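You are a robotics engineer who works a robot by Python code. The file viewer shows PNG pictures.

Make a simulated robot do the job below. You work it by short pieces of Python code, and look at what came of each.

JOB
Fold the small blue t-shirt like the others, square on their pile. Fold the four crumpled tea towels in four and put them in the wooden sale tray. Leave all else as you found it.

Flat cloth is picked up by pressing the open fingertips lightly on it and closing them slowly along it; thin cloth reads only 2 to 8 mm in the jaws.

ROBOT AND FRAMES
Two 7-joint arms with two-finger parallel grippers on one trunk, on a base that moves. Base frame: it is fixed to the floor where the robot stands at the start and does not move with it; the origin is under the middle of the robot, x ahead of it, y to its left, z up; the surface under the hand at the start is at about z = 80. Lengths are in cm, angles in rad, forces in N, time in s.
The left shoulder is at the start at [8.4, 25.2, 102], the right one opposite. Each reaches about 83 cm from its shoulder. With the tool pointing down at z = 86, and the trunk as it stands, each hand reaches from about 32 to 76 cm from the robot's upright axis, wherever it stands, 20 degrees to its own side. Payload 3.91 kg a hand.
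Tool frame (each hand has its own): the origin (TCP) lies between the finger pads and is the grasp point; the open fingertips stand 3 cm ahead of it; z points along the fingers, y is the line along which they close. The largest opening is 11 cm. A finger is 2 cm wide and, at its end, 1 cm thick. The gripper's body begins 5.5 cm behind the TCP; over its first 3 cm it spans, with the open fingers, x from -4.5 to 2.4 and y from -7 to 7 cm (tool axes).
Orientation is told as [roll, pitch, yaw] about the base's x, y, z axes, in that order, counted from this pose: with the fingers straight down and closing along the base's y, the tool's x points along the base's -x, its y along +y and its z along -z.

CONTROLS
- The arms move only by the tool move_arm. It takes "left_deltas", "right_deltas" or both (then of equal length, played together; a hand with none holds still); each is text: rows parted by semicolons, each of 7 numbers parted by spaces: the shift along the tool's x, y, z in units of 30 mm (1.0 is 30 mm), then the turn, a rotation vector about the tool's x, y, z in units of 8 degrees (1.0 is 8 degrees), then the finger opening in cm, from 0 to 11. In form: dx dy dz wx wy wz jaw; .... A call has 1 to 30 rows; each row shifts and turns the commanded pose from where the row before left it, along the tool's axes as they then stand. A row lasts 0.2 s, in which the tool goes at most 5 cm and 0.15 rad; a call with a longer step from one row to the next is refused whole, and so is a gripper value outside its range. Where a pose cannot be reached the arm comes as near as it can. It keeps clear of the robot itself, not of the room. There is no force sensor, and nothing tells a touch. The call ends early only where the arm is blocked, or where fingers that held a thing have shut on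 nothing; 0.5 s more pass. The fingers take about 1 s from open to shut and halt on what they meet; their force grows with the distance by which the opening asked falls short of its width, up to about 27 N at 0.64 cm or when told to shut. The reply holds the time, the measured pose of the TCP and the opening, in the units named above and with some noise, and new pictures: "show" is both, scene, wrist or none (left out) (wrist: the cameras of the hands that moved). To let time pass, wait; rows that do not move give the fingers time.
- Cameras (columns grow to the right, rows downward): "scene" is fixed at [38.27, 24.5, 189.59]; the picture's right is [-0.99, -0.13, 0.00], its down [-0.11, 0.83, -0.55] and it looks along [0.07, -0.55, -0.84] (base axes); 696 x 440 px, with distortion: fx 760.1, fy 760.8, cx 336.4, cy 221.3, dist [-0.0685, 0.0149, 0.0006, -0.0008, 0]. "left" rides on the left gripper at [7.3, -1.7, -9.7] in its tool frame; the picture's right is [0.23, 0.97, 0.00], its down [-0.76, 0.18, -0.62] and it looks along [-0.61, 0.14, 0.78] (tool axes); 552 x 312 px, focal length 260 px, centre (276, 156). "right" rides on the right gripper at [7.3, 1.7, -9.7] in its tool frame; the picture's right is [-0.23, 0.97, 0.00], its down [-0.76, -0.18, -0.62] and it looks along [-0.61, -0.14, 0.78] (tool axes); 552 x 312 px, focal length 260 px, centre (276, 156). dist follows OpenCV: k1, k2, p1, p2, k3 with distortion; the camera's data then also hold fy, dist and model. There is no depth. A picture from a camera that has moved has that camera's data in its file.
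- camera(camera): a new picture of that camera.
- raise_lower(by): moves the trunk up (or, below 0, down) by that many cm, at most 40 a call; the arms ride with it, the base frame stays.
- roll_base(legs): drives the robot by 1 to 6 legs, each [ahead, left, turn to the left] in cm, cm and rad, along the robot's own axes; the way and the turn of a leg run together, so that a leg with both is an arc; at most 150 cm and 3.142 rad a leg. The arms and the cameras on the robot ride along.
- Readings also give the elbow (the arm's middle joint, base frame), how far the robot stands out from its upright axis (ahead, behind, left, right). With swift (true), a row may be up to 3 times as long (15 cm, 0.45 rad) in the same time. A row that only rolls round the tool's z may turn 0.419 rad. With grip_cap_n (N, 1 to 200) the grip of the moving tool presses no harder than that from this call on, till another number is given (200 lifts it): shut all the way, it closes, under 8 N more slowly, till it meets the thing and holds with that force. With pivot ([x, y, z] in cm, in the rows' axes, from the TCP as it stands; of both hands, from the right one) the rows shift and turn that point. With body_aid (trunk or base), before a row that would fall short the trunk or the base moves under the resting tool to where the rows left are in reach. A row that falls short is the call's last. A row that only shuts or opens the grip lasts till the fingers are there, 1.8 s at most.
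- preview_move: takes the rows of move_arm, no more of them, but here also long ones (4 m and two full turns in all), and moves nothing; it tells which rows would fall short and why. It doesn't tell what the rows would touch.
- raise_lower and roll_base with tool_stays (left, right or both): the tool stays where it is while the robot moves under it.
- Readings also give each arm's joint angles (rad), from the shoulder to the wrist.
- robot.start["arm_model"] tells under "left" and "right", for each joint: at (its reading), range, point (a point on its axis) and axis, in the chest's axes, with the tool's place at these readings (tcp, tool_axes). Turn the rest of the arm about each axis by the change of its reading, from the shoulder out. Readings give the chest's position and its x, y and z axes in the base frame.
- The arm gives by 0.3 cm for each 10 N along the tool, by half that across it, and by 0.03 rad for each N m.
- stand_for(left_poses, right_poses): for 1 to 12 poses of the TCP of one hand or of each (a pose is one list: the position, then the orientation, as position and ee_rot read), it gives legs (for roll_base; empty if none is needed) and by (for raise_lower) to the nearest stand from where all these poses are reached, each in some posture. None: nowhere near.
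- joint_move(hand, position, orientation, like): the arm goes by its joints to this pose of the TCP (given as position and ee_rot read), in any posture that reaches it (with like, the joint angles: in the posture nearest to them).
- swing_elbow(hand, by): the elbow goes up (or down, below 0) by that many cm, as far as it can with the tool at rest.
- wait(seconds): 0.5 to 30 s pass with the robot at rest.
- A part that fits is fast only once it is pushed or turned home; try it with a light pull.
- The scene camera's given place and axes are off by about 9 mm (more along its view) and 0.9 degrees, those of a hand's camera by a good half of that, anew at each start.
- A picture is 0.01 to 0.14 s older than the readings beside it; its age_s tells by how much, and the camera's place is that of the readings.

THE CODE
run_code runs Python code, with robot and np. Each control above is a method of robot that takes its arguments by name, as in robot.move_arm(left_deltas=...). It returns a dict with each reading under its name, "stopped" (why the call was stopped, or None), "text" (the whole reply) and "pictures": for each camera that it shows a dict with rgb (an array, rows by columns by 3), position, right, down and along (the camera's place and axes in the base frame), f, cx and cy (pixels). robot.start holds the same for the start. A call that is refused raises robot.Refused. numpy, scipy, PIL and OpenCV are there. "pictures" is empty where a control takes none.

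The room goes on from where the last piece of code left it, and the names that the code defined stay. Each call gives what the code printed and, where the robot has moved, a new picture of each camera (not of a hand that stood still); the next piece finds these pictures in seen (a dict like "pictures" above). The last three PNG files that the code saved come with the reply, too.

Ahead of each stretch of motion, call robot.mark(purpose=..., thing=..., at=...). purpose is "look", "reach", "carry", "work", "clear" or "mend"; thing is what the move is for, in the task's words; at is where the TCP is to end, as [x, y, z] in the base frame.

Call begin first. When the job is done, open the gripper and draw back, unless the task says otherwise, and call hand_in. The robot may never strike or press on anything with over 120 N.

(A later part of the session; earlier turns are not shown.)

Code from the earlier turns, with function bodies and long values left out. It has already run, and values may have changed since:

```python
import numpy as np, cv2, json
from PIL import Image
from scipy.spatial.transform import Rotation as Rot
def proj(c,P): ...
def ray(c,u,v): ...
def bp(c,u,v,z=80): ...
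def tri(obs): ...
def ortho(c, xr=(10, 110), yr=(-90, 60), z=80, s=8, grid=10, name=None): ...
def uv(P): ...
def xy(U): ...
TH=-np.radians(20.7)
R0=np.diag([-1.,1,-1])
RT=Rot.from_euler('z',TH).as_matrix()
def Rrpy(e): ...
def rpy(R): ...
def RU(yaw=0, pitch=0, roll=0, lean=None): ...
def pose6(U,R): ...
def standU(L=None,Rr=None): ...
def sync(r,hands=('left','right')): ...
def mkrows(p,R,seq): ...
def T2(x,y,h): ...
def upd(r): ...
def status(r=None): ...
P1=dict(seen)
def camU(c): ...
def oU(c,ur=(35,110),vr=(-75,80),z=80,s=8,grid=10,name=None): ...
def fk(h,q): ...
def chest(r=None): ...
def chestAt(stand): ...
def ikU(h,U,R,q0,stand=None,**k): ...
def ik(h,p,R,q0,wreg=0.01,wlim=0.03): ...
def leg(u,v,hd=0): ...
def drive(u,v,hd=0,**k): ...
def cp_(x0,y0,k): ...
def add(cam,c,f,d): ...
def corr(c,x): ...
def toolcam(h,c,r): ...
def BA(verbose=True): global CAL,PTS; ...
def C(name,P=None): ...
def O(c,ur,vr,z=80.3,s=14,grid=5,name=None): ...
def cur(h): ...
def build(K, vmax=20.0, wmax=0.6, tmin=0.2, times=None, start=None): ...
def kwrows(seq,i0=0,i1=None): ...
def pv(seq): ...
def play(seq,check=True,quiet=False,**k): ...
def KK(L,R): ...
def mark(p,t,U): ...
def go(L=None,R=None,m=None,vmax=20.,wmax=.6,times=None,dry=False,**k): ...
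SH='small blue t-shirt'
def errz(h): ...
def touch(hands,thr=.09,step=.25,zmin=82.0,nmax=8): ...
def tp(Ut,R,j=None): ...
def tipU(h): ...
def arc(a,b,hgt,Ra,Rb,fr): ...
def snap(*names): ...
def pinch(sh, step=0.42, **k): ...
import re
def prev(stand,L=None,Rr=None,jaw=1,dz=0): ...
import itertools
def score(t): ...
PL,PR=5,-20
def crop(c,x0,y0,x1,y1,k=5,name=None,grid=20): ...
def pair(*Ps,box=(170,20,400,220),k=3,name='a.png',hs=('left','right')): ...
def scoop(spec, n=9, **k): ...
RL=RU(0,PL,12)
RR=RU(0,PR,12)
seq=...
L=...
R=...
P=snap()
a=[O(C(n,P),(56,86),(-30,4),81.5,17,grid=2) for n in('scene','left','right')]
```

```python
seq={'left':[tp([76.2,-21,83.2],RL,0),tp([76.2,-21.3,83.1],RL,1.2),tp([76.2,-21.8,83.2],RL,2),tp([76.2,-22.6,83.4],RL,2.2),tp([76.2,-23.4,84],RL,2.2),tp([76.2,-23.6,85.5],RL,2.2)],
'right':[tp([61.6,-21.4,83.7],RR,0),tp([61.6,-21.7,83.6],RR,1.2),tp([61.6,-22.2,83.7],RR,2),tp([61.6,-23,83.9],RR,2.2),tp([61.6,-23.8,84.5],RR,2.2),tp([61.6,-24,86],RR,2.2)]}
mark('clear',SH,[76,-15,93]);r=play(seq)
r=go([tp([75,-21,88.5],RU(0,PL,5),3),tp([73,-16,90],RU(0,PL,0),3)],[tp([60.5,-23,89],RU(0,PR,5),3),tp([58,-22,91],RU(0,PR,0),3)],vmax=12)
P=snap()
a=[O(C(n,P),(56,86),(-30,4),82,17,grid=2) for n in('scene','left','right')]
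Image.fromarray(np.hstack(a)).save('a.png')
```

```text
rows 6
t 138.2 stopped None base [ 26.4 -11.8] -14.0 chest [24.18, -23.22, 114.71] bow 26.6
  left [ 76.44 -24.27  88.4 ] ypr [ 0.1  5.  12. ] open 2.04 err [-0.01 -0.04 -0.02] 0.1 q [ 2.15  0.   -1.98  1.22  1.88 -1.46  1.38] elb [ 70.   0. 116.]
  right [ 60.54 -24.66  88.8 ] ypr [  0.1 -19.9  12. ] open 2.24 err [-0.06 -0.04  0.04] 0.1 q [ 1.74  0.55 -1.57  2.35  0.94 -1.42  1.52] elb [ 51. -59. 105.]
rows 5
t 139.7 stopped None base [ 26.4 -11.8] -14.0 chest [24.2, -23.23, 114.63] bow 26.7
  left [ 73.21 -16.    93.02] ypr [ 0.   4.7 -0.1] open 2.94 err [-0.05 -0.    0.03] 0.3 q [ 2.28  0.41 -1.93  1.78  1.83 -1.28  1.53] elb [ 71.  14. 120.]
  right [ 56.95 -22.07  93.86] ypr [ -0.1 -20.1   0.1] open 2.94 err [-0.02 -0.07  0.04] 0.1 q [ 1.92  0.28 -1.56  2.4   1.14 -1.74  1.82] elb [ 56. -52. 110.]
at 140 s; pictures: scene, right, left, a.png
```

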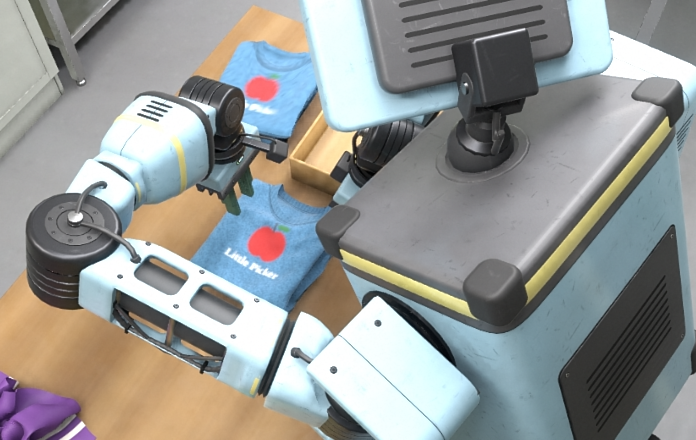

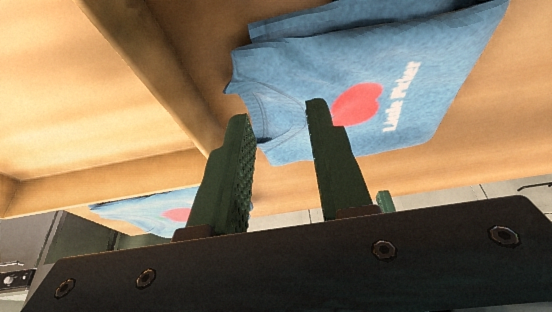

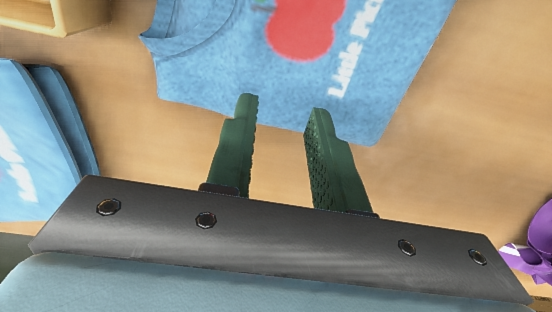

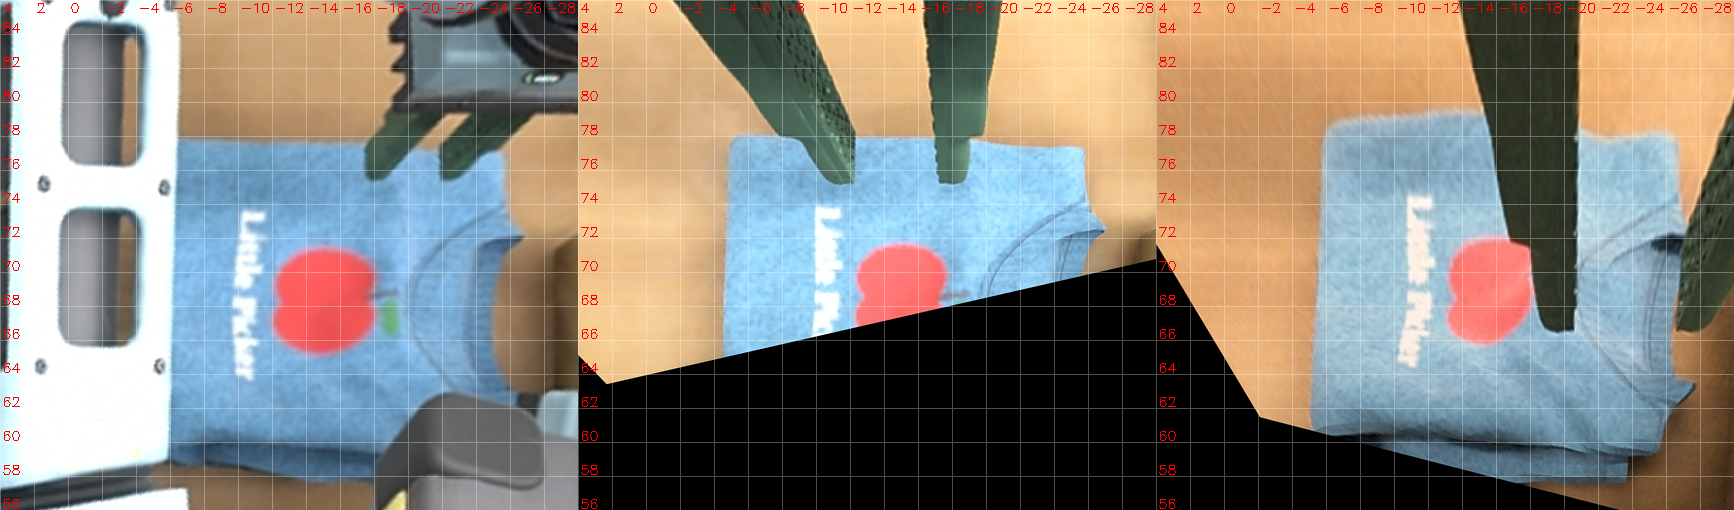

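```python
def RV(yaw,lu,lv):
    # tool with given yaw, body leaning lu deg toward +u and lv deg toward +v (of a frame turned by rot)
    return RT@Rot.from_euler('xy',[-lv,lu],degrees=True).as_matrix()@Rot.from_euler('z',yaw,degrees=True).as_matrix()@R0
def RVr(yaw,lu,lv,rot):
    return Rot.from_euler('z',rot,degrees=True).as_matrix()@RV(yaw,lu,lv)
def carry_path(yr,lu=(-2,-25)):
    L=[tp([76,-22,86],RV(-90,12,0),4.5),tp([74.6,-22,80.8],RV(-90,18,0)),tp([82,-20,92],RVr(-90,8,15,3)),tp([90,-24,103.5],RVr(-90,lu[0],30,8)),tp([90.3,-31,103.5],RVr(-90,lu[0],30,10)),tp([91.8,-43,95],RVr(-90,lu[0],28,10)),tp([92.8,-49.6,86],RVr(-90,lu[0],18,10))]
    R=[tp([60.5,-22,88],RV(yr,-12,0),4.5),tp([62.4,-22,81],RV(yr,-18,0)),tp([69.8,-20.7,92],RVr(yr,-18,15,3)),tp([78,-25.7,103.5],RVr(yr,lu[1],30,8)),tp([78.3,-33.1,103.5],RVr(yr,lu[1],30,10)),tp([79.8,-45.1,95],RVr(yr,lu[1],28,10)),tp([80.8,-51.8,86],RVr(yr,lu[1],18,10))]
    return L,R
res=[]
for yr,u0,v0,hd in itertools.product((90,-90),(26,30),(-26,-21,-16),(-15,-25,-35)):
    L,R=carry_path(yr);t=prev((u0,v0,hd),L,R);res.append((round(score(t),1),yr,u0,v0,hd,t))
for a in sorted(res)[:10]:print(a[:5],a[5][:330])
L,R=carry_path(90);print(standU([a[:2] for a in L[1:]],[a[:2] for a in R[1:]]),standU([a[:2] for a in L[3:]],[a[:2] for a in R[3:]]))
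```

```text
(0.9, -90, 26, -21, -35) right hand would fall short: row 1, 3, 4, 5, 6 (row 1: the arm would meet the robot's body; short by 0.5 cm and 0.017 rad; the last pose is in reach with the trunk moved by -20.0 cm)
(1.3, 90, 30, -21, -35) right hand would fall short: row 1, 3, 4, 5 (row 1: the arm would meet the robot's body; short by 0.5 cm and 0.035 rad; the last pose is in reach with the trunk moved by 10.0 cm)
(1.4, -90, 26, -26, -25) right hand would fall short: row 1, 3, 4, 5 (row 1: the arm would meet the robot's body; short by 0.6 cm and 0.035 rad; the last pose is in reach with the trunk moved by 10.0 cm)
(2.2, -90, 30, -21, -25) right hand would fall short: row 1, 3, 4, 5 (row 1: joint 6, 7 at its end; short by 0.7 cm and 0.07 rad; another posture of the arm reaches the last pose)
(2.5, -90, 30, -26, -25) right hand would fall short: row 1, 3, 4, 5 (row 1: joint 6, 7 at its end; short by 1.0 cm and 0.07 rad; the last pose is in reach with the trunk moved by 5.0 cm)
(2.5, -90, 30, -16, -25) left hand would fall short: row 7 (row 7: the arm is stretched; short by 0.8 cm and 0.017 rad; the last pose is in reach with the trunk moved by -5.0 cm) | right hand would fall short: row 4 (row 4: the arm would meet the robot's body; short by 0.9 cm and 0.017 rad; another posture of the arm reaches the last pose)
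(3.3, 90, 30, -21, -15) left hand would fall short: row 7 (row 7: the arm would meet the robot's body; short by 2.5 cm and 0.035 rad; no clear posture reaches the last pose from here; it does with the base 10.0 cm ahead and 0.0 to the left; it does with the tool turned by [-0.436, -0.279, 0.105] rad about the base axes)
(4.6, 90, 26, -26, -25) right hand would fall short: row 1, 3, 4, 5 (row 1: the arm would meet the robot's body; short by 1.7 cm and 0.14 rad; the last pose is in reach with the trunk moved by 5.0 cm)
(4.6, 90, 30, -26, -25) right hand would fall short: row 1, 3, 4, 5 (row 1: the arm would meet the robot's body; short by 1.7 cm and 0.14 rad; the last pose is in reach with the trunk moved by -5.0 cm)
(4.8, 90, 30, -26, -15) right hand would fall short: row 3, 4, 5 (row 3: the arm would meet the robot's body; short by 3.3 cm and 0.07 rad; another posture of the arm reaches the last pose)
legs: None
by: None legs: None
by: None
at 140 s; pictures: scene
```

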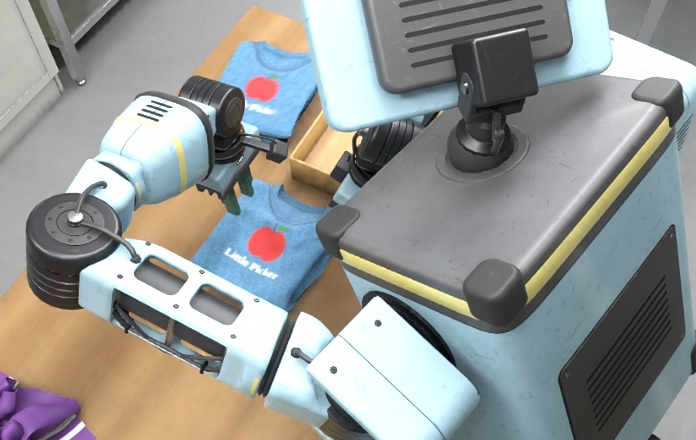

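```python
def camInRobot(c,b):
    M=np.linalg.inv(T2(*b));d=dict(c);d['position']=M[:3,:3]@c['position']+M[:3,3]
    for k in('right','down','along'):d[k]=M[:3,:3]@c[k]
    return d
scc=corr(P1['scene'],CAL['scene'])
def bs(u,v,h): return [*xy([u,v]),TH+np.radians(h)]
ca=camInRobot(scc,bs(25.7,12.2,-10));cb=camInRobot(scc,bs(26.4,-11.8,-14));cc=camInRobot(scc,bs(19.4,-10.2,-.4));cd=camInRobot(scc,bs(25.9,4.7,-10.1))
print('screen lower-left',tri([(ca,205,358),(cb,341,131),(cc,385,220),(cd,248,283)]))
print('screen lower-right',tri([(ca,527,238),(cb,610,70),(cc,635,97),(cd,553,178)]))
print('screen upper-left',tri([(ca,119,98),(cd,176,35)]))
print('screen upper-right',tri([(ca,470,3),(cd,515,-12)]))
print('chest front-left',tri([(cb,335,228),(cc,398,312),(cd,262,375)]))
for st in((28,-22,-30),(30,-18,-30)):
 for lv in (0,15,30):
  for lu in((5,-18),(-2,-25),(-10,-35)):
    L=[tp([90,-24,103.5],RVr(-90,lu[0],lv,8)),tp([90.3,-31,103.5],RVr(-90,lu[0],lv,10)),tp([91.8,-43,95],RVr(-90,lu[0],lv,10)),tp([92.8,-49.6,86],RVr(-90,lu[0],18,10))]
    R=[tp([78,-25.7,103.5],RVr(90,lu[1],lv,8)),tp([78.3,-33.1,103.5],RVr(90,lu[1],lv,10)),tp([79.8,-45.1,95],RVr(90,lu[1],lv,10)),tp([80.8,-51.8,86],RVr(90,lu[1],18,10))]
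    print(st,lv,lu,re.sub(r'; (another|the last|no clear)[^)]*\)',')',prev(st,L,R))[:260])
```

```text
screen lower-left (array([ 21.16095352,  11.85664989, 131.22550208]), [0.31423595838499624, 0.5003312860347641, 0.4933951972981646, 0.18452184838032576])
screen lower-right (array([  5.68423873, -14.4343188 , 130.5507436 ]), [0.2144273406420706, 0.1824350271780422, 0.17613778604550012, 0.14465169141771816])
screen upper-left (array([ 33.6138021 ,   4.21059234, 147.00422746]), [0.08270546244919516, 0.08270546244918284])
screen upper-right (array([ 15.71921834, -16.46899593, 149.09514249]), [1.7061885548723996, 1.7061885548723854])
chest front-left (array([ 18.12207553,  15.24851792, 121.2118876 ]), [0.2505803183378351, 0.24095698373027497, 0.14768677023442117])
(28, -22, -30) 0 (5, -18) right hand would fall short: row 1 (row 1: the arm would meet the robot's body; short by 2.5 cm and 0.157 rad)
(28, -22, -30) 0 (-2, -25) right hand would fall short: row 1 (row 1: the arm would meet the robot's body; short by 0.6 cm and 0.035 rad)
(28, -22, -30) 0 (-10, -35) every row is in reach
(28, -22, -30) 15 (5, -18) right hand would fall short: row 1, 2 (row 1: the arm would meet the robot's body; short by 7.7 cm and 0.506 rad)
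(28, -22, -30) 15 (-2, -25) right hand would fall short: row 1, 2 (row 1: the arm would meet the robot's body; short by 7.4 cm and 0.489 rad)
(28, -22, -30) 15 (-10, -35) right hand would fall short: row 1 (row 1: the arm would meet the robot's body; short by 6.6 cm and 0.436 rad)
(28, -22, -30) 30 (5, -18) right hand would fall short: row 1, 2, 3 (row 1: the arm would meet the robot's body; short by 12.6 cm and 0.838 rad)
(28, -22, -30) 30 (-2, -25) right hand would fall short: row 1, 2 (row 1: the arm would meet the robot's body; short by 12.6 cm and 0.838 rad)
(28, -22, -30) 30 (-10, -35) right hand would fall short: row 1, 2 (row 1: the arm would meet the robot's body; short by 11.3 cm and 0.733 rad)
(30, -18, -30) 0 (5, -18) every row is in reach
(30, -18, -30) 0 (-2, -25) every row is in reach
(30, -18, -30) 0 (-10, -35) every row is in reach
(30, -18, -30) 15 (5, -18) right hand would fall short: row 1 (row 1: the arm would meet the robot's body; short by 3.1 cm and 0.227 rad)
(30, -18, -30) 15 (-2, -25) right hand would fall short: row 1 (row 1: the arm would meet the robot's body; short by 2.0 cm and 0.157 rad)
(30, -18, -30) 15 (-10, -35) every row is in reach
(30, -18, -30) 30 (5, -18) right hand would fall short: row 1, 2 (row 1: the arm would meet the robot's body; short by 8.2 cm and 0.628 rad)
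(30, -18, -30) 30 (-2, -25) right hand would fall short: row 1, 2 (row 1: the arm would meet the robot's body; short by 8.2 cm and 0.611 rad)
(30, -18, -30) 30 (-10, -35) right hand would fall short: row 1, 2 (row 1: the arm would meet the robot's body; short by 7.9 cm and 0.576 rad)
at 140 s; pictures: scene
```

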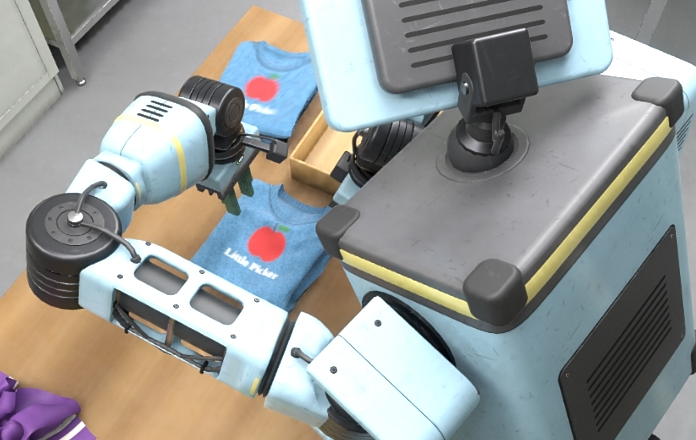

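```python
def carry_path(yr,lu=(0,-24)):
    L=[tp([76,-22,86],RV(-90,12,0),4.5),tp([74.6,-22,80.8],RV(-90,18,0)),tp([82,-22,92],RVr(-90,8,0,3)),tp([90,-26,103.5],RVr(-90,lu[0],5,8)),tp([90.3,-31,103.5],RVr(-90,lu[0],12,10)),tp([91.8,-43,95],RVr(-90,lu[0],22,10)),tp([92.8,-49.6,86],RVr(-90,lu[0],20,10))]
    R=[tp([60.5,-22,88],RV(yr,-12,0),4.5),tp([62.4,-22,81],RV(yr,-18,0)),tp([69.8,-22.7,92],RVr(yr,-18,0,3)),tp([78,-27.7,103.5],RVr(yr,lu[1],5,8)),tp([78.3,-33.1,103.5],RVr(yr,lu[1],12,10)),tp([79.8,-45.1,95],RVr(yr,lu[1],22,10)),tp([80.8,-51.8,86],RVr(yr,lu[1],20,10))]
    return L,R
def sh(t): return re.sub(r'; (another|the last|no clear)[^)]*\)',')',t)
res=[]
for yr,u0,v0,hd in itertools.product((90,-90),(28,31),(-22,-18,-14),(-18,-24,-30)):
    L,R=carry_path(yr);t=prev((u0,v0,hd),L,R);res.append((round(score(t),1),yr,u0,v0,hd,t))
for a in sorted(res)[:14]:print(a[:5],sh(a[5])[:330])
```

```text
(0, -90, 28, -22, -24) every row is in reach
(0, -90, 28, -18, -30) every row is in reach
(0, -90, 31, -22, -30) every row is in reach
(0, -90, 31, -18, -30) every row is in reach
(0, -90, 31, -14, -30) every row is in reach
(0, 90, 28, -22, -24) every row is in reach
(0, 90, 28, -18, -30) every row is in reach
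(0, 90, 31, -22, -30) every row is in reach
(0, 90, 31, -22, -24) every row is in reach
(0, 90, 31, -22, -18) every row is in reach
(0, 90, 31, -18, -30) every row is in reach
(0, 90, 31, -18, -24) every row is in reach
(0, 90, 31, -14, -30) every row is in reach
(1.2, -90, 28, -14, -18) left hand would fall short: row 6, 7 (row 6: the arm is stretched; short by 0.8 cm and 0.017 rad)
at 140 s; pictures: scene
```

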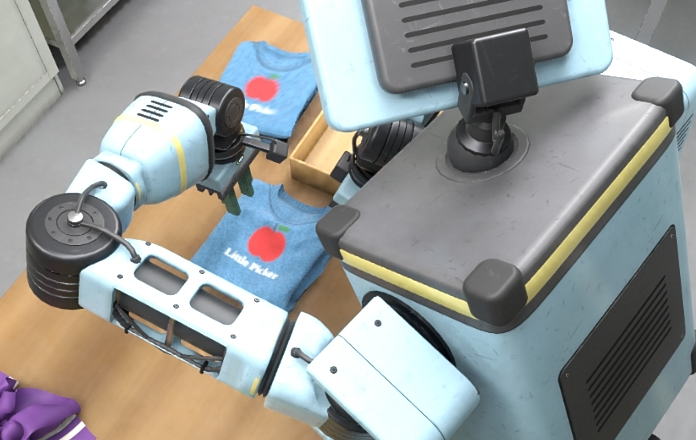

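```python
mark('reach',SH,[75,-34,93]);drive(30.5,-18.5,-28)
L=[tp([77,-27,89.5],RV(-45,8,0),4.5),tp([76.8,-22,85],RV(-90,12,0),4.5)];R=[tp([59,-27,91],RV(45,-17,0),4.5),tp([59.8,-22,86],RV(90,-12,0),4.5)]
go(L,R,dry=True)
r=go(L,R,m=('reach',SH),wmax=.7)
P=snap()
a=[O(C(n,P),(54,84),(-32,-6),81,22,grid=2) for n in('scene','left','right')]
Image.fromarray(np.hstack(a)).save('a.png')
```

```text
t 141.2 stopped None base [ 30.8 -18.8] -27.9 chest [24.95, -31.82, 114.64] bow 26.8
  left [ 75.03 -33.9   92.95] ypr [-14.    4.8   0.1] open 2.94 err [0. 0. 0.] 0.0 q [ 2.28  0.4  -1.93  1.78  1.83 -1.28  1.53] elb [ 80.  -5. 120.]
  right [ 57.8  -35.86  93.83] ypr [-14.  -20.    0.2] open 2.94 err [0. 0. 0.] 0.0 q [ 1.92  0.29 -1.56  2.4   1.14 -1.74  1.82] elb [ 50. -65. 110.]
16 every row is in reach
rows 13
t 144.2 stopped None base [ 30.8 -18.8] -27.9 chest [24.99, -31.73, 114.62] bow 26.7
  left [ 77.4  -21.91  87.91] ypr [-89.9  -0.2 -12.3] open 4.54 err [-0.02  0.09 -0.02] 0.4 q [ 2.13  0.8  -1.91  1.96  1.75 -1.28  0.01] elb [ 81.   8. 115.]
  right [ 59.21 -21.92  88.86] ypr [ 89.8   0.2 -12. ] open 4.54 err [ 0.03  0.08 -0.07] 0.3 q [ 2.02 -0.15 -1.76  2.05  1.26 -1.45  0.18] elb [ 57. -52. 113.]
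at 144 s; pictures: scene, right, left, a.png
```

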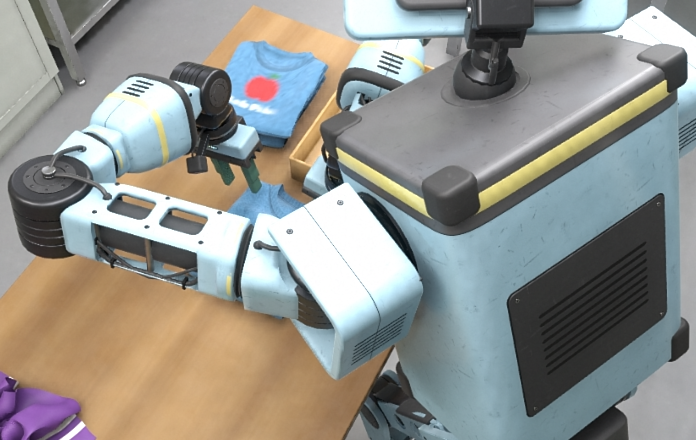

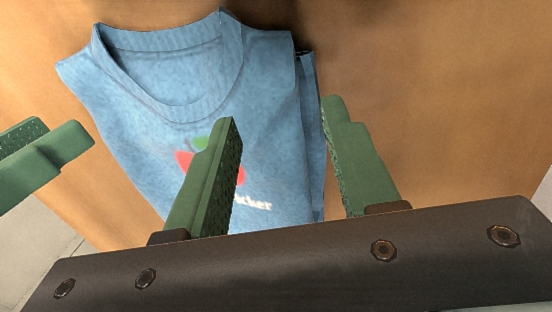

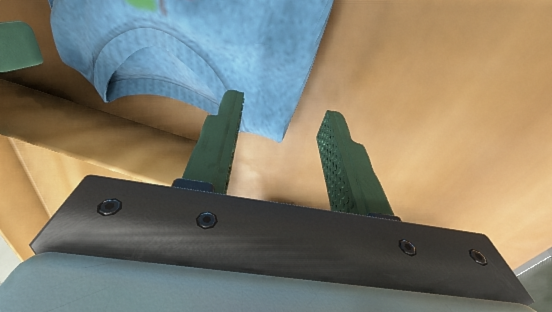

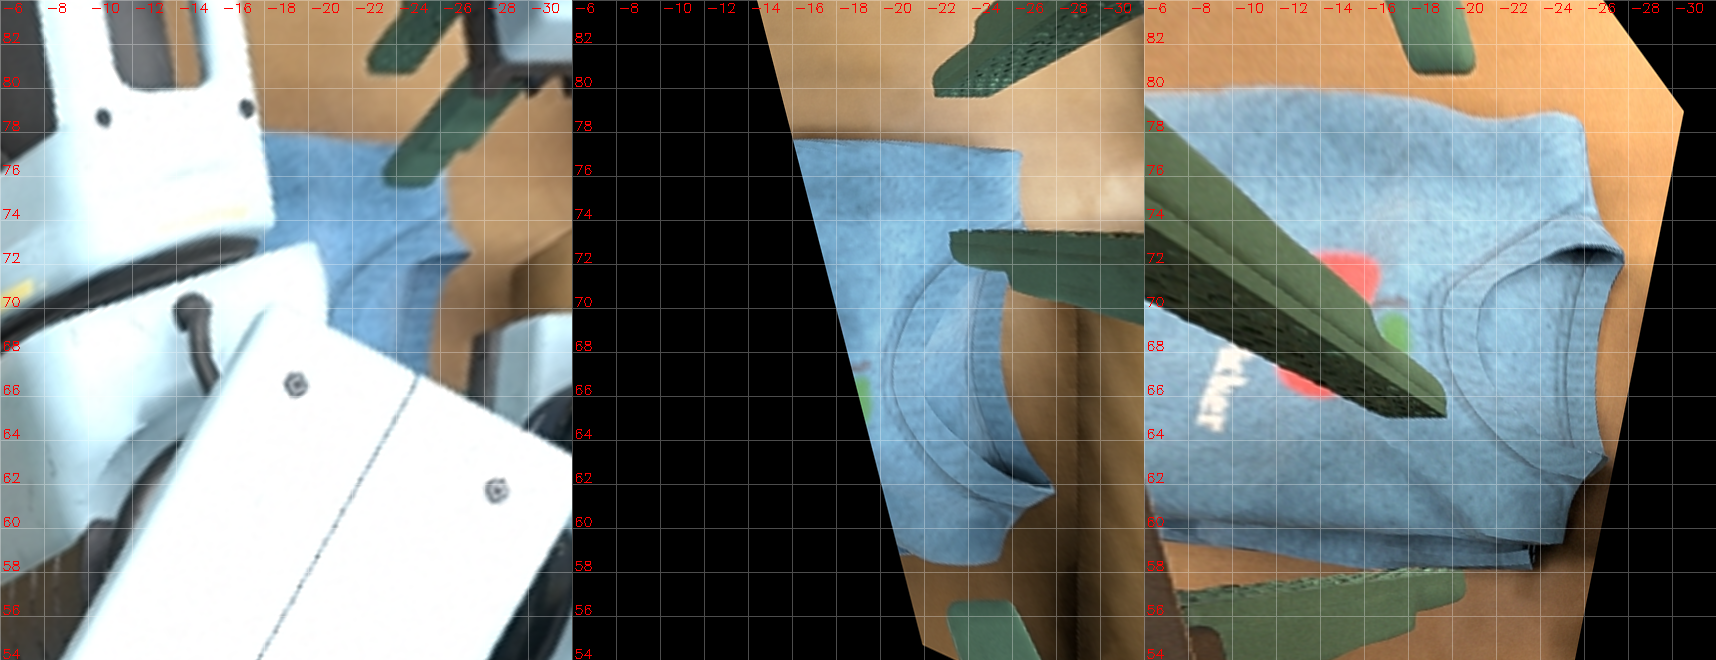

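```python
RL=RV(-90,12,0);RR=RV(90,-12,0)
r=go([tp([75.7,-21.9,83.2],RL,4.6),tp([75.65,-21.9,80.75],RL,4.6)],[tp([60.1,-21.7,83.5],RR,4.8),tp([60.1,-21.7,81.1],RR,4.8)],m=('reach',SH),vmax=[8,4])
touch(['left','right'],step=.2,thr=.1)
P=snap('left','right')
mark('work',SH,cur('left')[0])
r=scoop({'left':((-1,0),RV(-90,19,0)),'right':((1,0),RV(90,-19,0))},n=8)
Q=snap('left','right');pair(P,Q)
```

```text
rows 5
t 145.6 stopped None base [ 30.8 -18.8] -27.9 chest [24.96, -31.77, 114.72] bow 26.6
  left [ 76.28 -21.9   83.68] ypr [-89.8  -0.1 -12.2] open 4.54 err [ 0. -0. -0.] 0.3 q [ 2.05  0.77 -1.95  1.95  1.66 -1.21  0.04] elb [ 81.   7. 113.]
  right [ 59.5  -21.67  84.  ] ypr [ 89.7   0.2 -12.1] open 4.84 err [ 0.02  0.03 -0.03] 0.4 q [ 1.95 -0.17 -1.88  1.99  1.16 -1.38  0.18] elb [ 57. -52. 110.]
{'left': (np.float64(83.48), np.float64(0.09)), 'right': (np.float64(83.83), np.float64(0.04))}
{'left': (np.float64(83.38), np.float64(0.18)), 'right': (np.float64(83.63), np.float64(0.23))}
rows 8
t 148.8 stopped None base [ 30.8 -18.8] -27.9 chest [24.91, -31.76, 114.56] bow 26.8
  left [ 74.53 -21.94  83.52] ypr [-89.8  -0.1 -19.2] open 0.95 err [ 0.05 -0.04  0.23] 0.3 q [ 2.03  0.77 -1.94  1.92  1.79 -1.21 -0.02] elb [ 81.   7. 112.]
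  right [ 61.29 -21.62  83.66] ypr [ 90.    0.1 -19.1] open 0.64 err [-0.08  0.08  0.12] 0.1 q [ 1.96 -0.18 -1.91  1.99  1.03 -1.38  0.23] elb [ 57. -51. 110.]
at 149 s; pictures: scene, right, left, a.png
```

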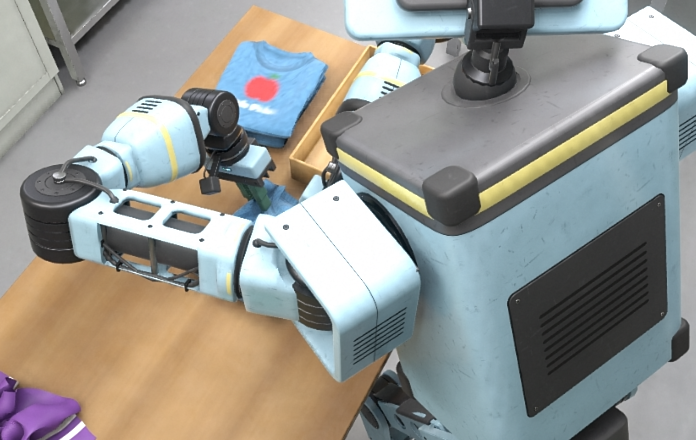

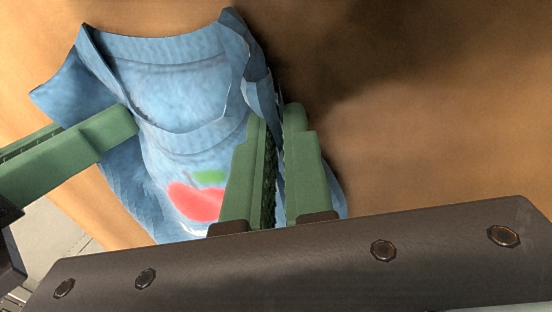

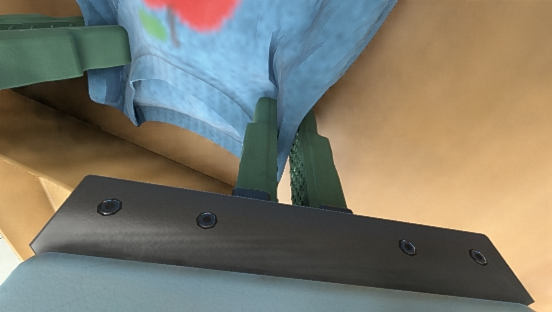

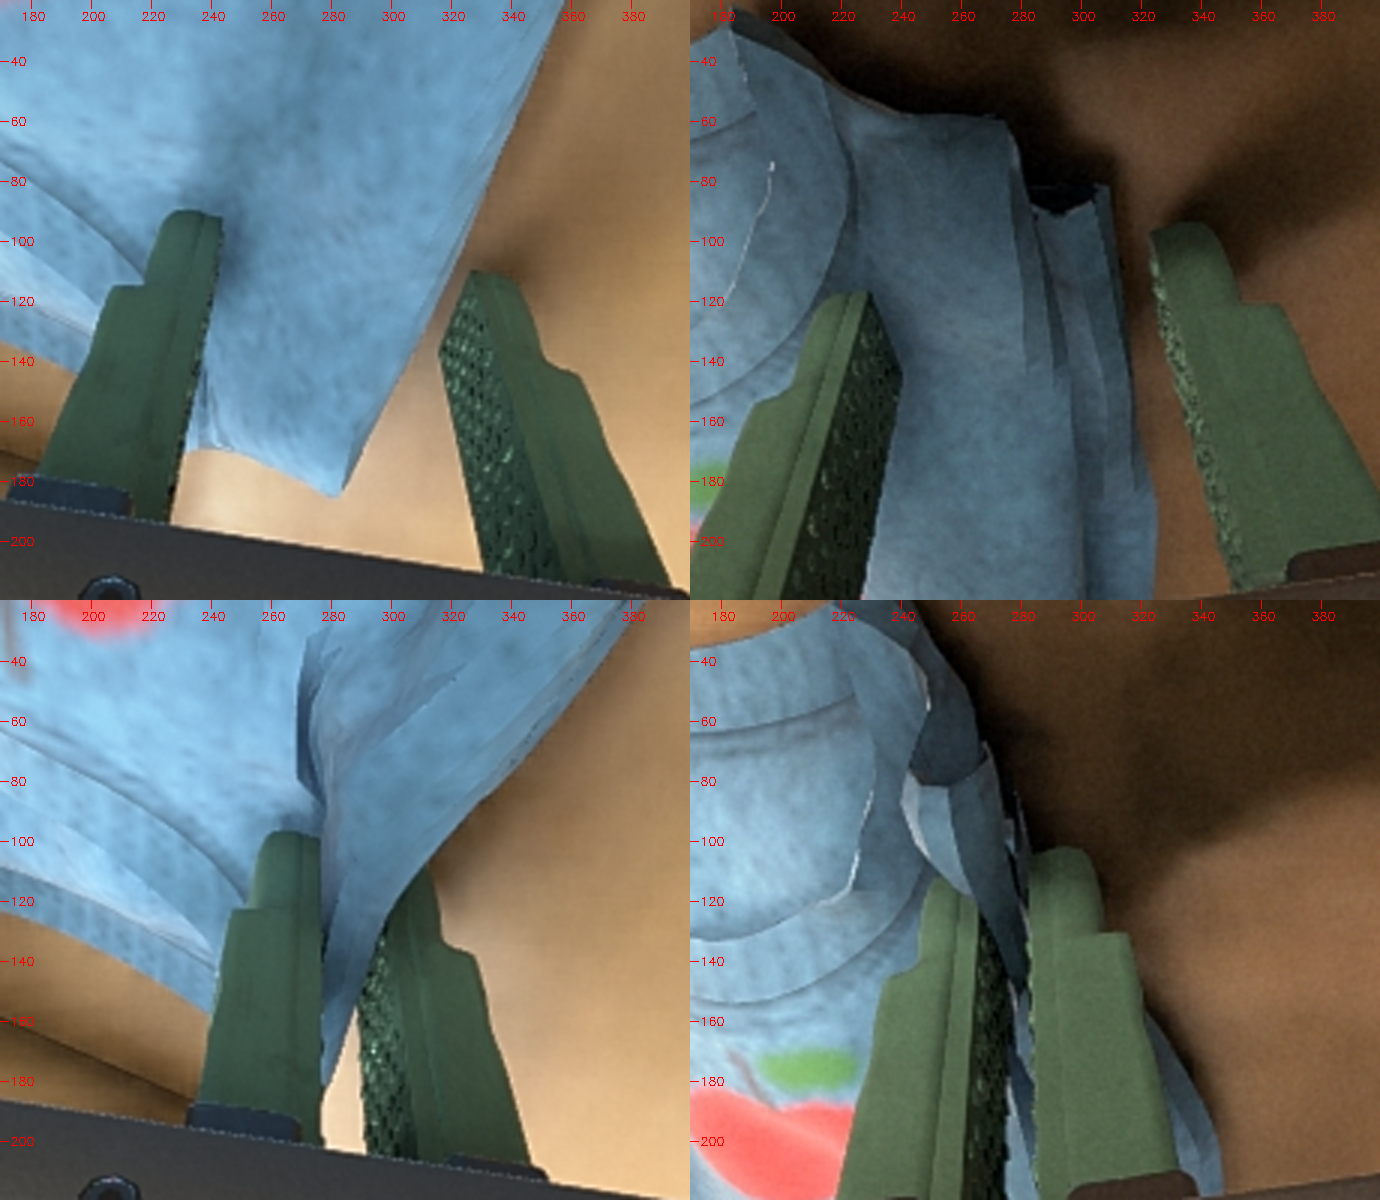

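```python
tl,tr=tipU('left'),tipU('right');print(tl,tr)
L=[tp(tl+[.3,.5,3],RV(-90,16,0)),tp([77,-20,89],RVr(-90,11,0,1))]
R=[tp(tr+[.3,.5,3],RV(90,-19,0)),tp([65.7,-20,89.3],RVr(90,-21,0,1))]
r=go(L,R,vmax=8,m=('carry',SH))
P=snap()
```

```text
[ 73.5  -21.9   80.45] [ 62.35 -21.7   80.7 ]
rows 6
t 150.6 stopped None base [ 30.8 -18.8] -27.9 chest [24.95, -31.77, 114.66] bow 26.7
  left [ 77.58 -19.91  92.01] ypr [-88.9   0.2 -11.2] open 0.92 err [0.   0.08 0.07] 0.3 q [ 2.21  0.87 -1.88  2.02  1.79 -1.36  0.03] elb [ 80.  10. 117.]
  right [ 64.67 -20.    92.1 ] ypr [ 90.9   0.3 -20.8] open 0.62 err [ 0.05  0.02 -0.  ] 0.4 q [ 2.09 -0.21 -1.72  1.93  1.2  -1.44  0.11] elb [ 57. -51. 115.]
at 151 s; pictures: scene, right, left
```

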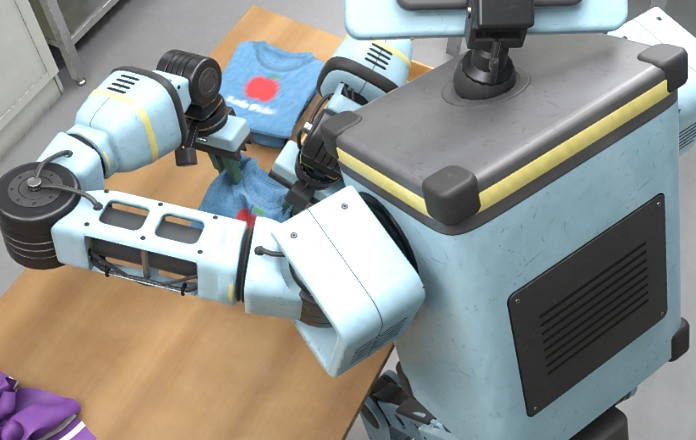

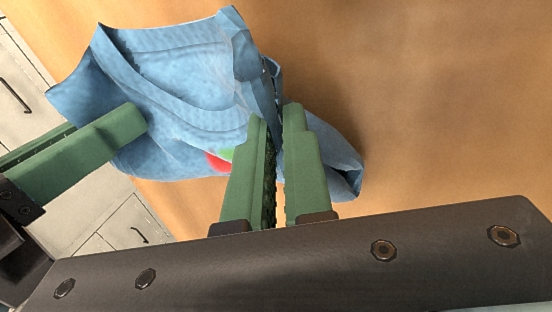

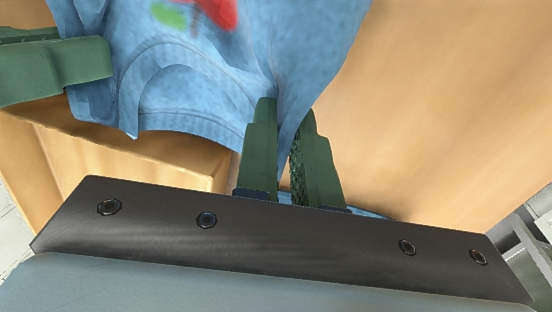

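```python
def both(c,rot,lv,lu=(3,-26),w=11.4,j=None):
    e=np.array([np.cos(np.radians(rot)),np.sin(np.radians(rot)),0]);c=np.array(c,float)
    return tp(c+e*w/2,RVr(-90,lu[0],lv,rot),j),tp(c-e*w/2+[0,0,.3],RVr(90,lu[1],lv,rot),j)
ks=[both([77,-21,97],4,0,(7,-23)),both([83,-25,102.5],8,4),both([84.3,-31.5,102.8],10.5,12)]
L=[k[0] for k in ks];R=[k[1] for k in ks]
r=go(L,R,vmax=10,m=('carry',SH))
r=robot.wait(seconds=.5);upd(r)
P=snap()
```

```text
rows 13
t 154.2 stopped None base [ 30.8 -18.8] -27.9 chest [24.94, -31.7, 114.83] bow 26.5
  left [ 89.9  -29.82 105.72] ypr [-78.8 -11.8  -3. ] open 0.9 err [-0.04  0.   -0.01] 0.2 q [ 2.35  0.65 -1.74  1.51  1.88 -1.41 -0.05] elb [ 80.   3. 122.]
  right [ 77.31 -32.17 105.69] ypr [ 95.2  11.1 -26.6] open 0.62 err [-0.01 -0.01 -0.05] 0.4 q [ 2.3   0.01 -1.58  1.68  1.33 -1.48 -0.51] elb [ 54. -57. 122.]
at 155 s; pictures: scene, right, left
```

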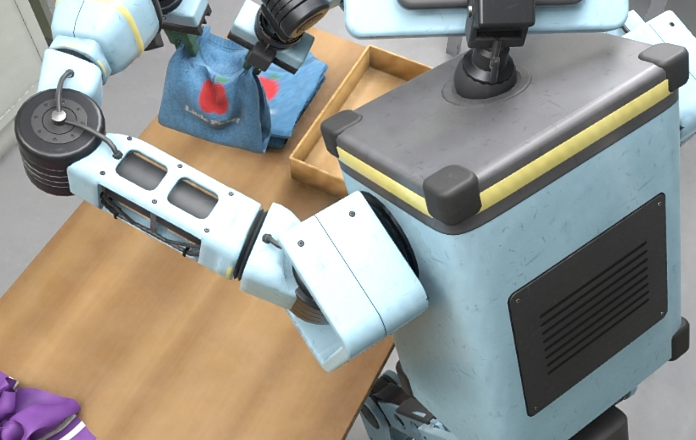

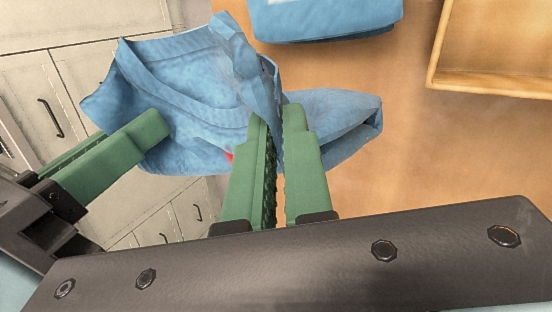

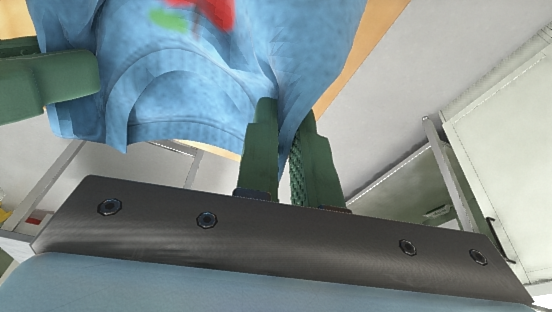

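```python
cs,cr=C('scene',P),C('right',P)
print(tri([(cs,265,152),(cr,382,122)]),tri([(cs,269,147),(cr,381,97)]))
print([bp(cs,160,123,z).round(1) for z in(83,85,87)])
print([bp(cr,*p,82).round(1) for p in((256,41),(392,30),(403,15))],bp(cr,427,88,85.7))
crop(P['scene'],140,10,340,170,6,'a.png');crop(P['right'],200,0,460,200,5,'b.png');
```

```text
(array([ 74.99803536, -27.15594301,  88.73104196]), [0.042828782890838406, 0.04282878289083014]) (array([ 75.58046264, -29.21396356,  87.44142123]), [0.019453646418394983, 0.019453646418428772])
[array([ 98.3, -27.8,  83. ]), array([ 97. , -26.5,  85. ]), array([ 95.6, -25.3,  87. ])]
[array([ 93.1, -33.4,  82. ]), array([ 76.2, -34.6,  82. ]), array([ 75.4, -36. ,  82. ])] [ 71.7738182 -29.9675804  85.7      ]
at 155 s; pictures: a.png, b.png
```

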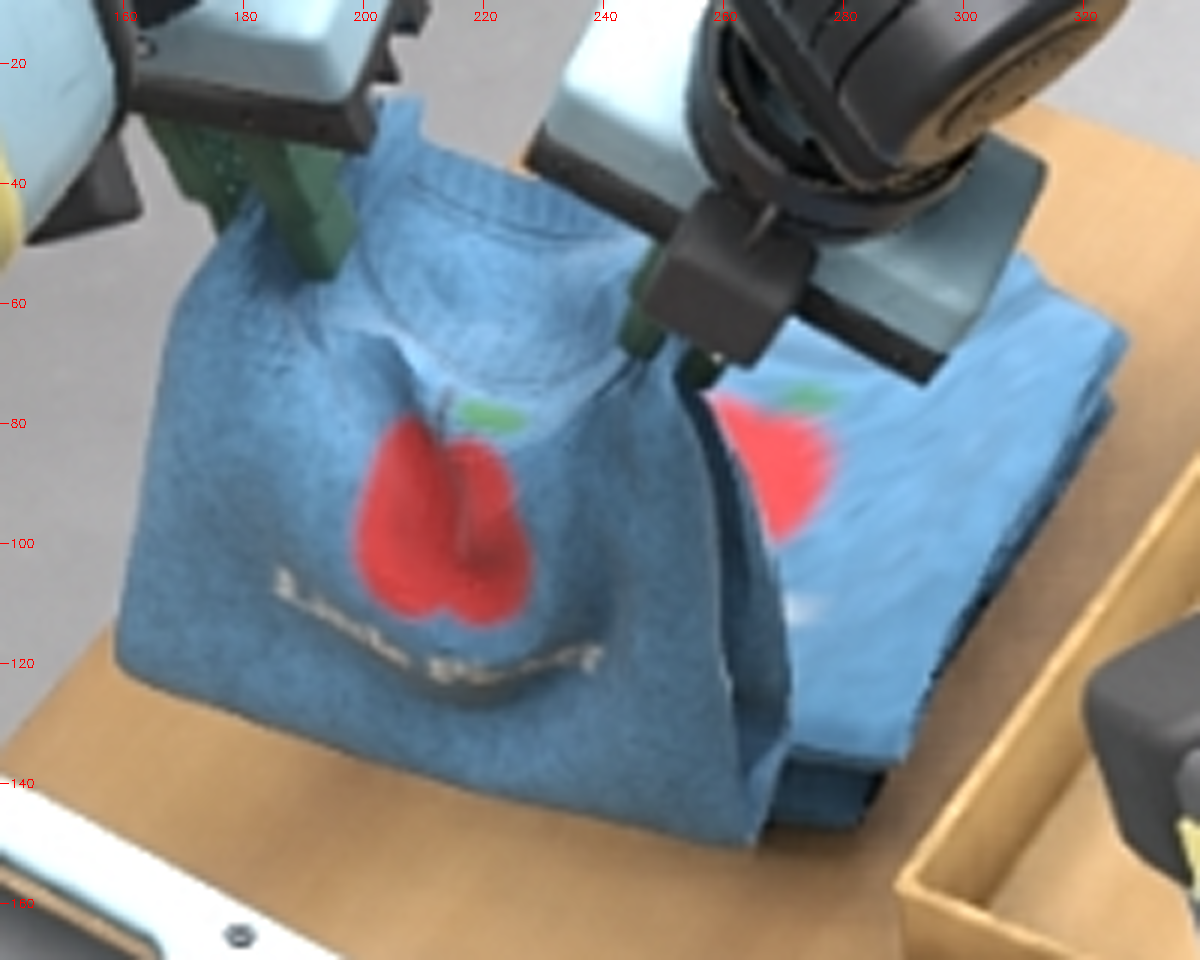

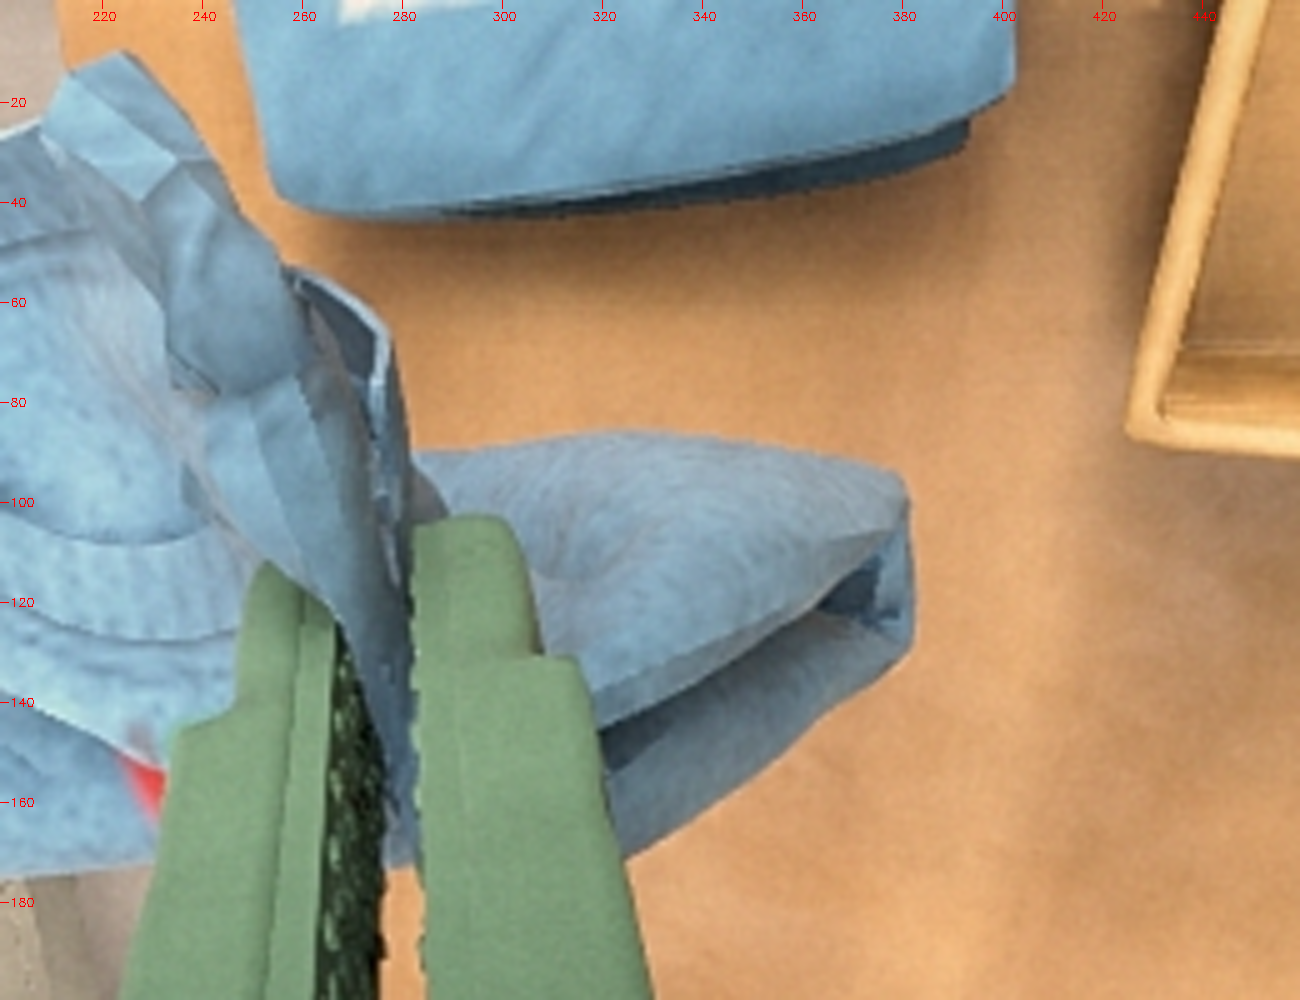

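```python
ks=[both([85.2,-37.3,100.6],10,20),both([85.6,-40.7,97.6],10,22),both([86.1,-46,92],9.5,20),both([86.5,-49.8,87.2],9.5,14)]
L=[k[0] for k in ks];R=[k[1] for k in ks]
r=go(L,R,vmax=7,m=('carry',SH))
P=snap()
crop(P['scene'],170,10,370,170,6,'a.png');pair(P,box=(0,0,552,240),k=1.6,name='b.png')
```

```text
rows 18
t 159.1 stopped None base [ 30.8 -18.8] -27.9 chest [24.95, -31.77, 114.62] bow 26.7
  left [ 92.13 -48.09  90.12] ypr [-79.9 -14.2  -3.1] open 0.9 err [-0.03  0.03  0.01] 0.3 q [ 2.    0.02 -1.73  0.66  1.8  -1.22 -0.31] elb [ 76. -17. 112.]
  right [ 79.46 -50.24  90.1 ] ypr [ 93.2  12.7 -26.8] open 0.62 err [-0.04 -0.   -0.02] 0.2 q [ 2.08  0.36 -1.84  1.69  1.06 -1.16 -0.67] elb [ 49. -67. 114.]
at 159 s; pictures: scene, right, left, a.png, b.png
```

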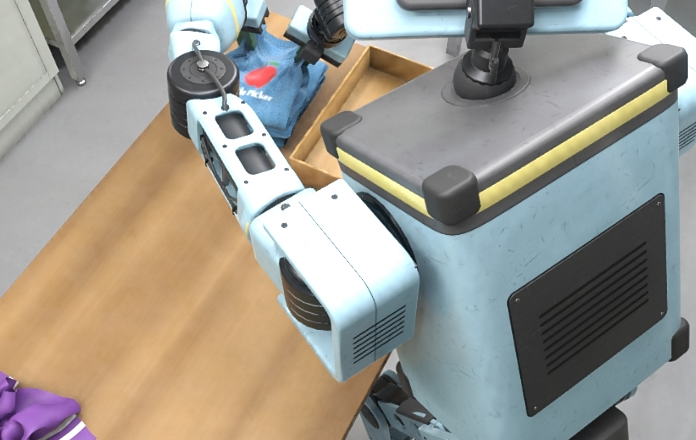

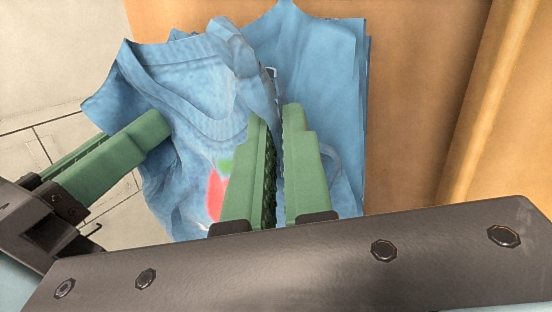

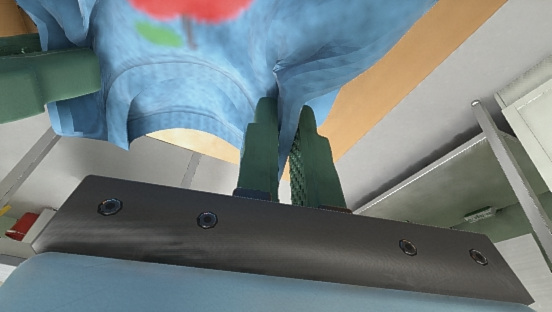

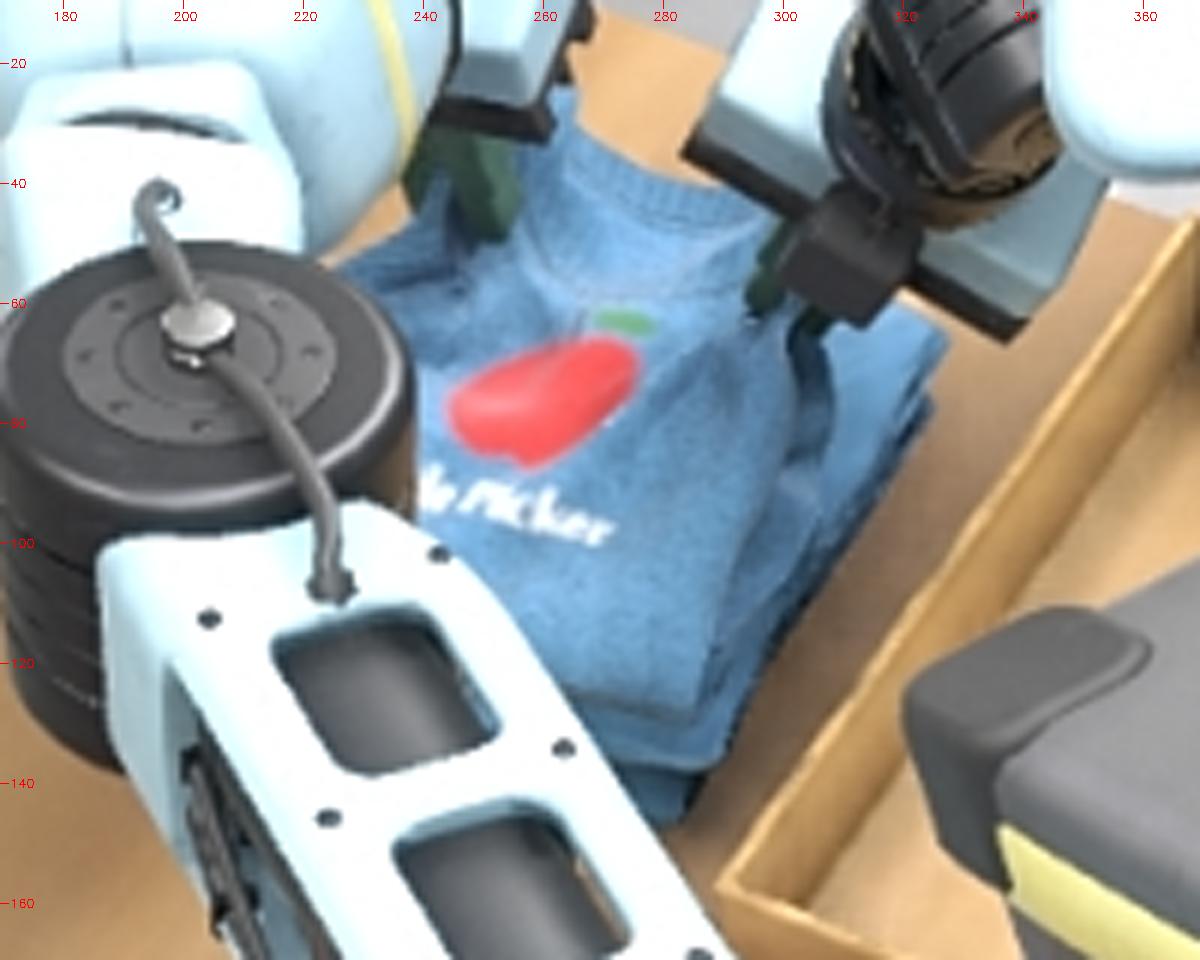

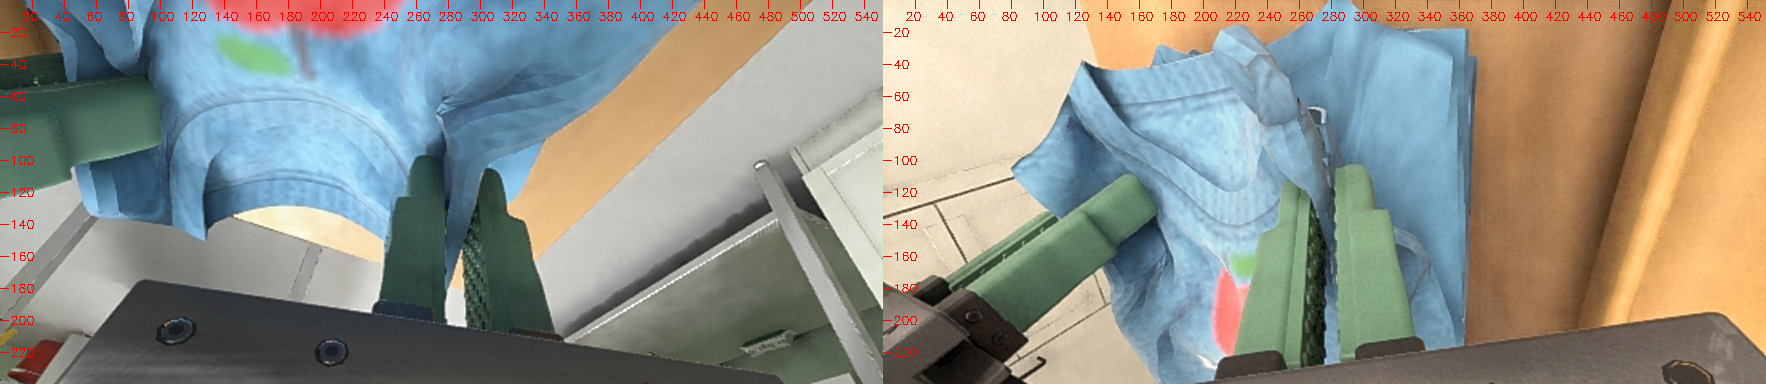

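```python
k=both([86.55,-50.7,85.0],9.5,6,(14,-26),w=11.6)
go([k[0]],[k[1]],dry=True)
r=go([k[0]],[k[1]],vmax=4,wmax=.3,m=('carry',SH))
P=snap()
crop(P['scene'],170,10,370,170,6,'a.png');pair(P,box=(0,0,552,240),k=1.6,name='b.png')
```

```text
2 left hand would fall short: row 1, 2 (row 1: the arm is stretched; short by 0.6 cm and 0.052 rad; no clear posture reaches the last pose from here; it does with the base 10.0 cm ahead and 0.0 to the left; it does with the tool turned by [-0.419, -0.297, 0.122] rad about the base axes; with body_aid the robot looks for a place from which the rows are in reach)
PREVIEW left hand would fall short: row 2, 3, 4 (row 2: the arm is stretched; short by 0.6 cm and 0.052 rad; no clear posture reaches the last pose from here; it does with the base 10.0 cm ahead and 0.0 to the left; it does with the tool turned by [-0.419, -0.297, 0.122] rad about the base axes; with body_aid the robot looks for a place from which the rows are in reach)
Traceback (most recent call last):
  File "code75", line 4, in <module>
    r=go([k[0]],[k[1]],vmax=4,wmax=.3,m=('carry',SH))
  File "code18", line 53, in go
    return play(seq,**k)
  File "code18", line 38, in play
    if 'short' in t: print('PREVIEW',t); raise Exception('would fall short')
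                                         ^^^^^^^^^^^^^^^^^^^^^^^^^^^^^^^^^^^
Exception: would fall short
at 162 s; pictures: scene
```

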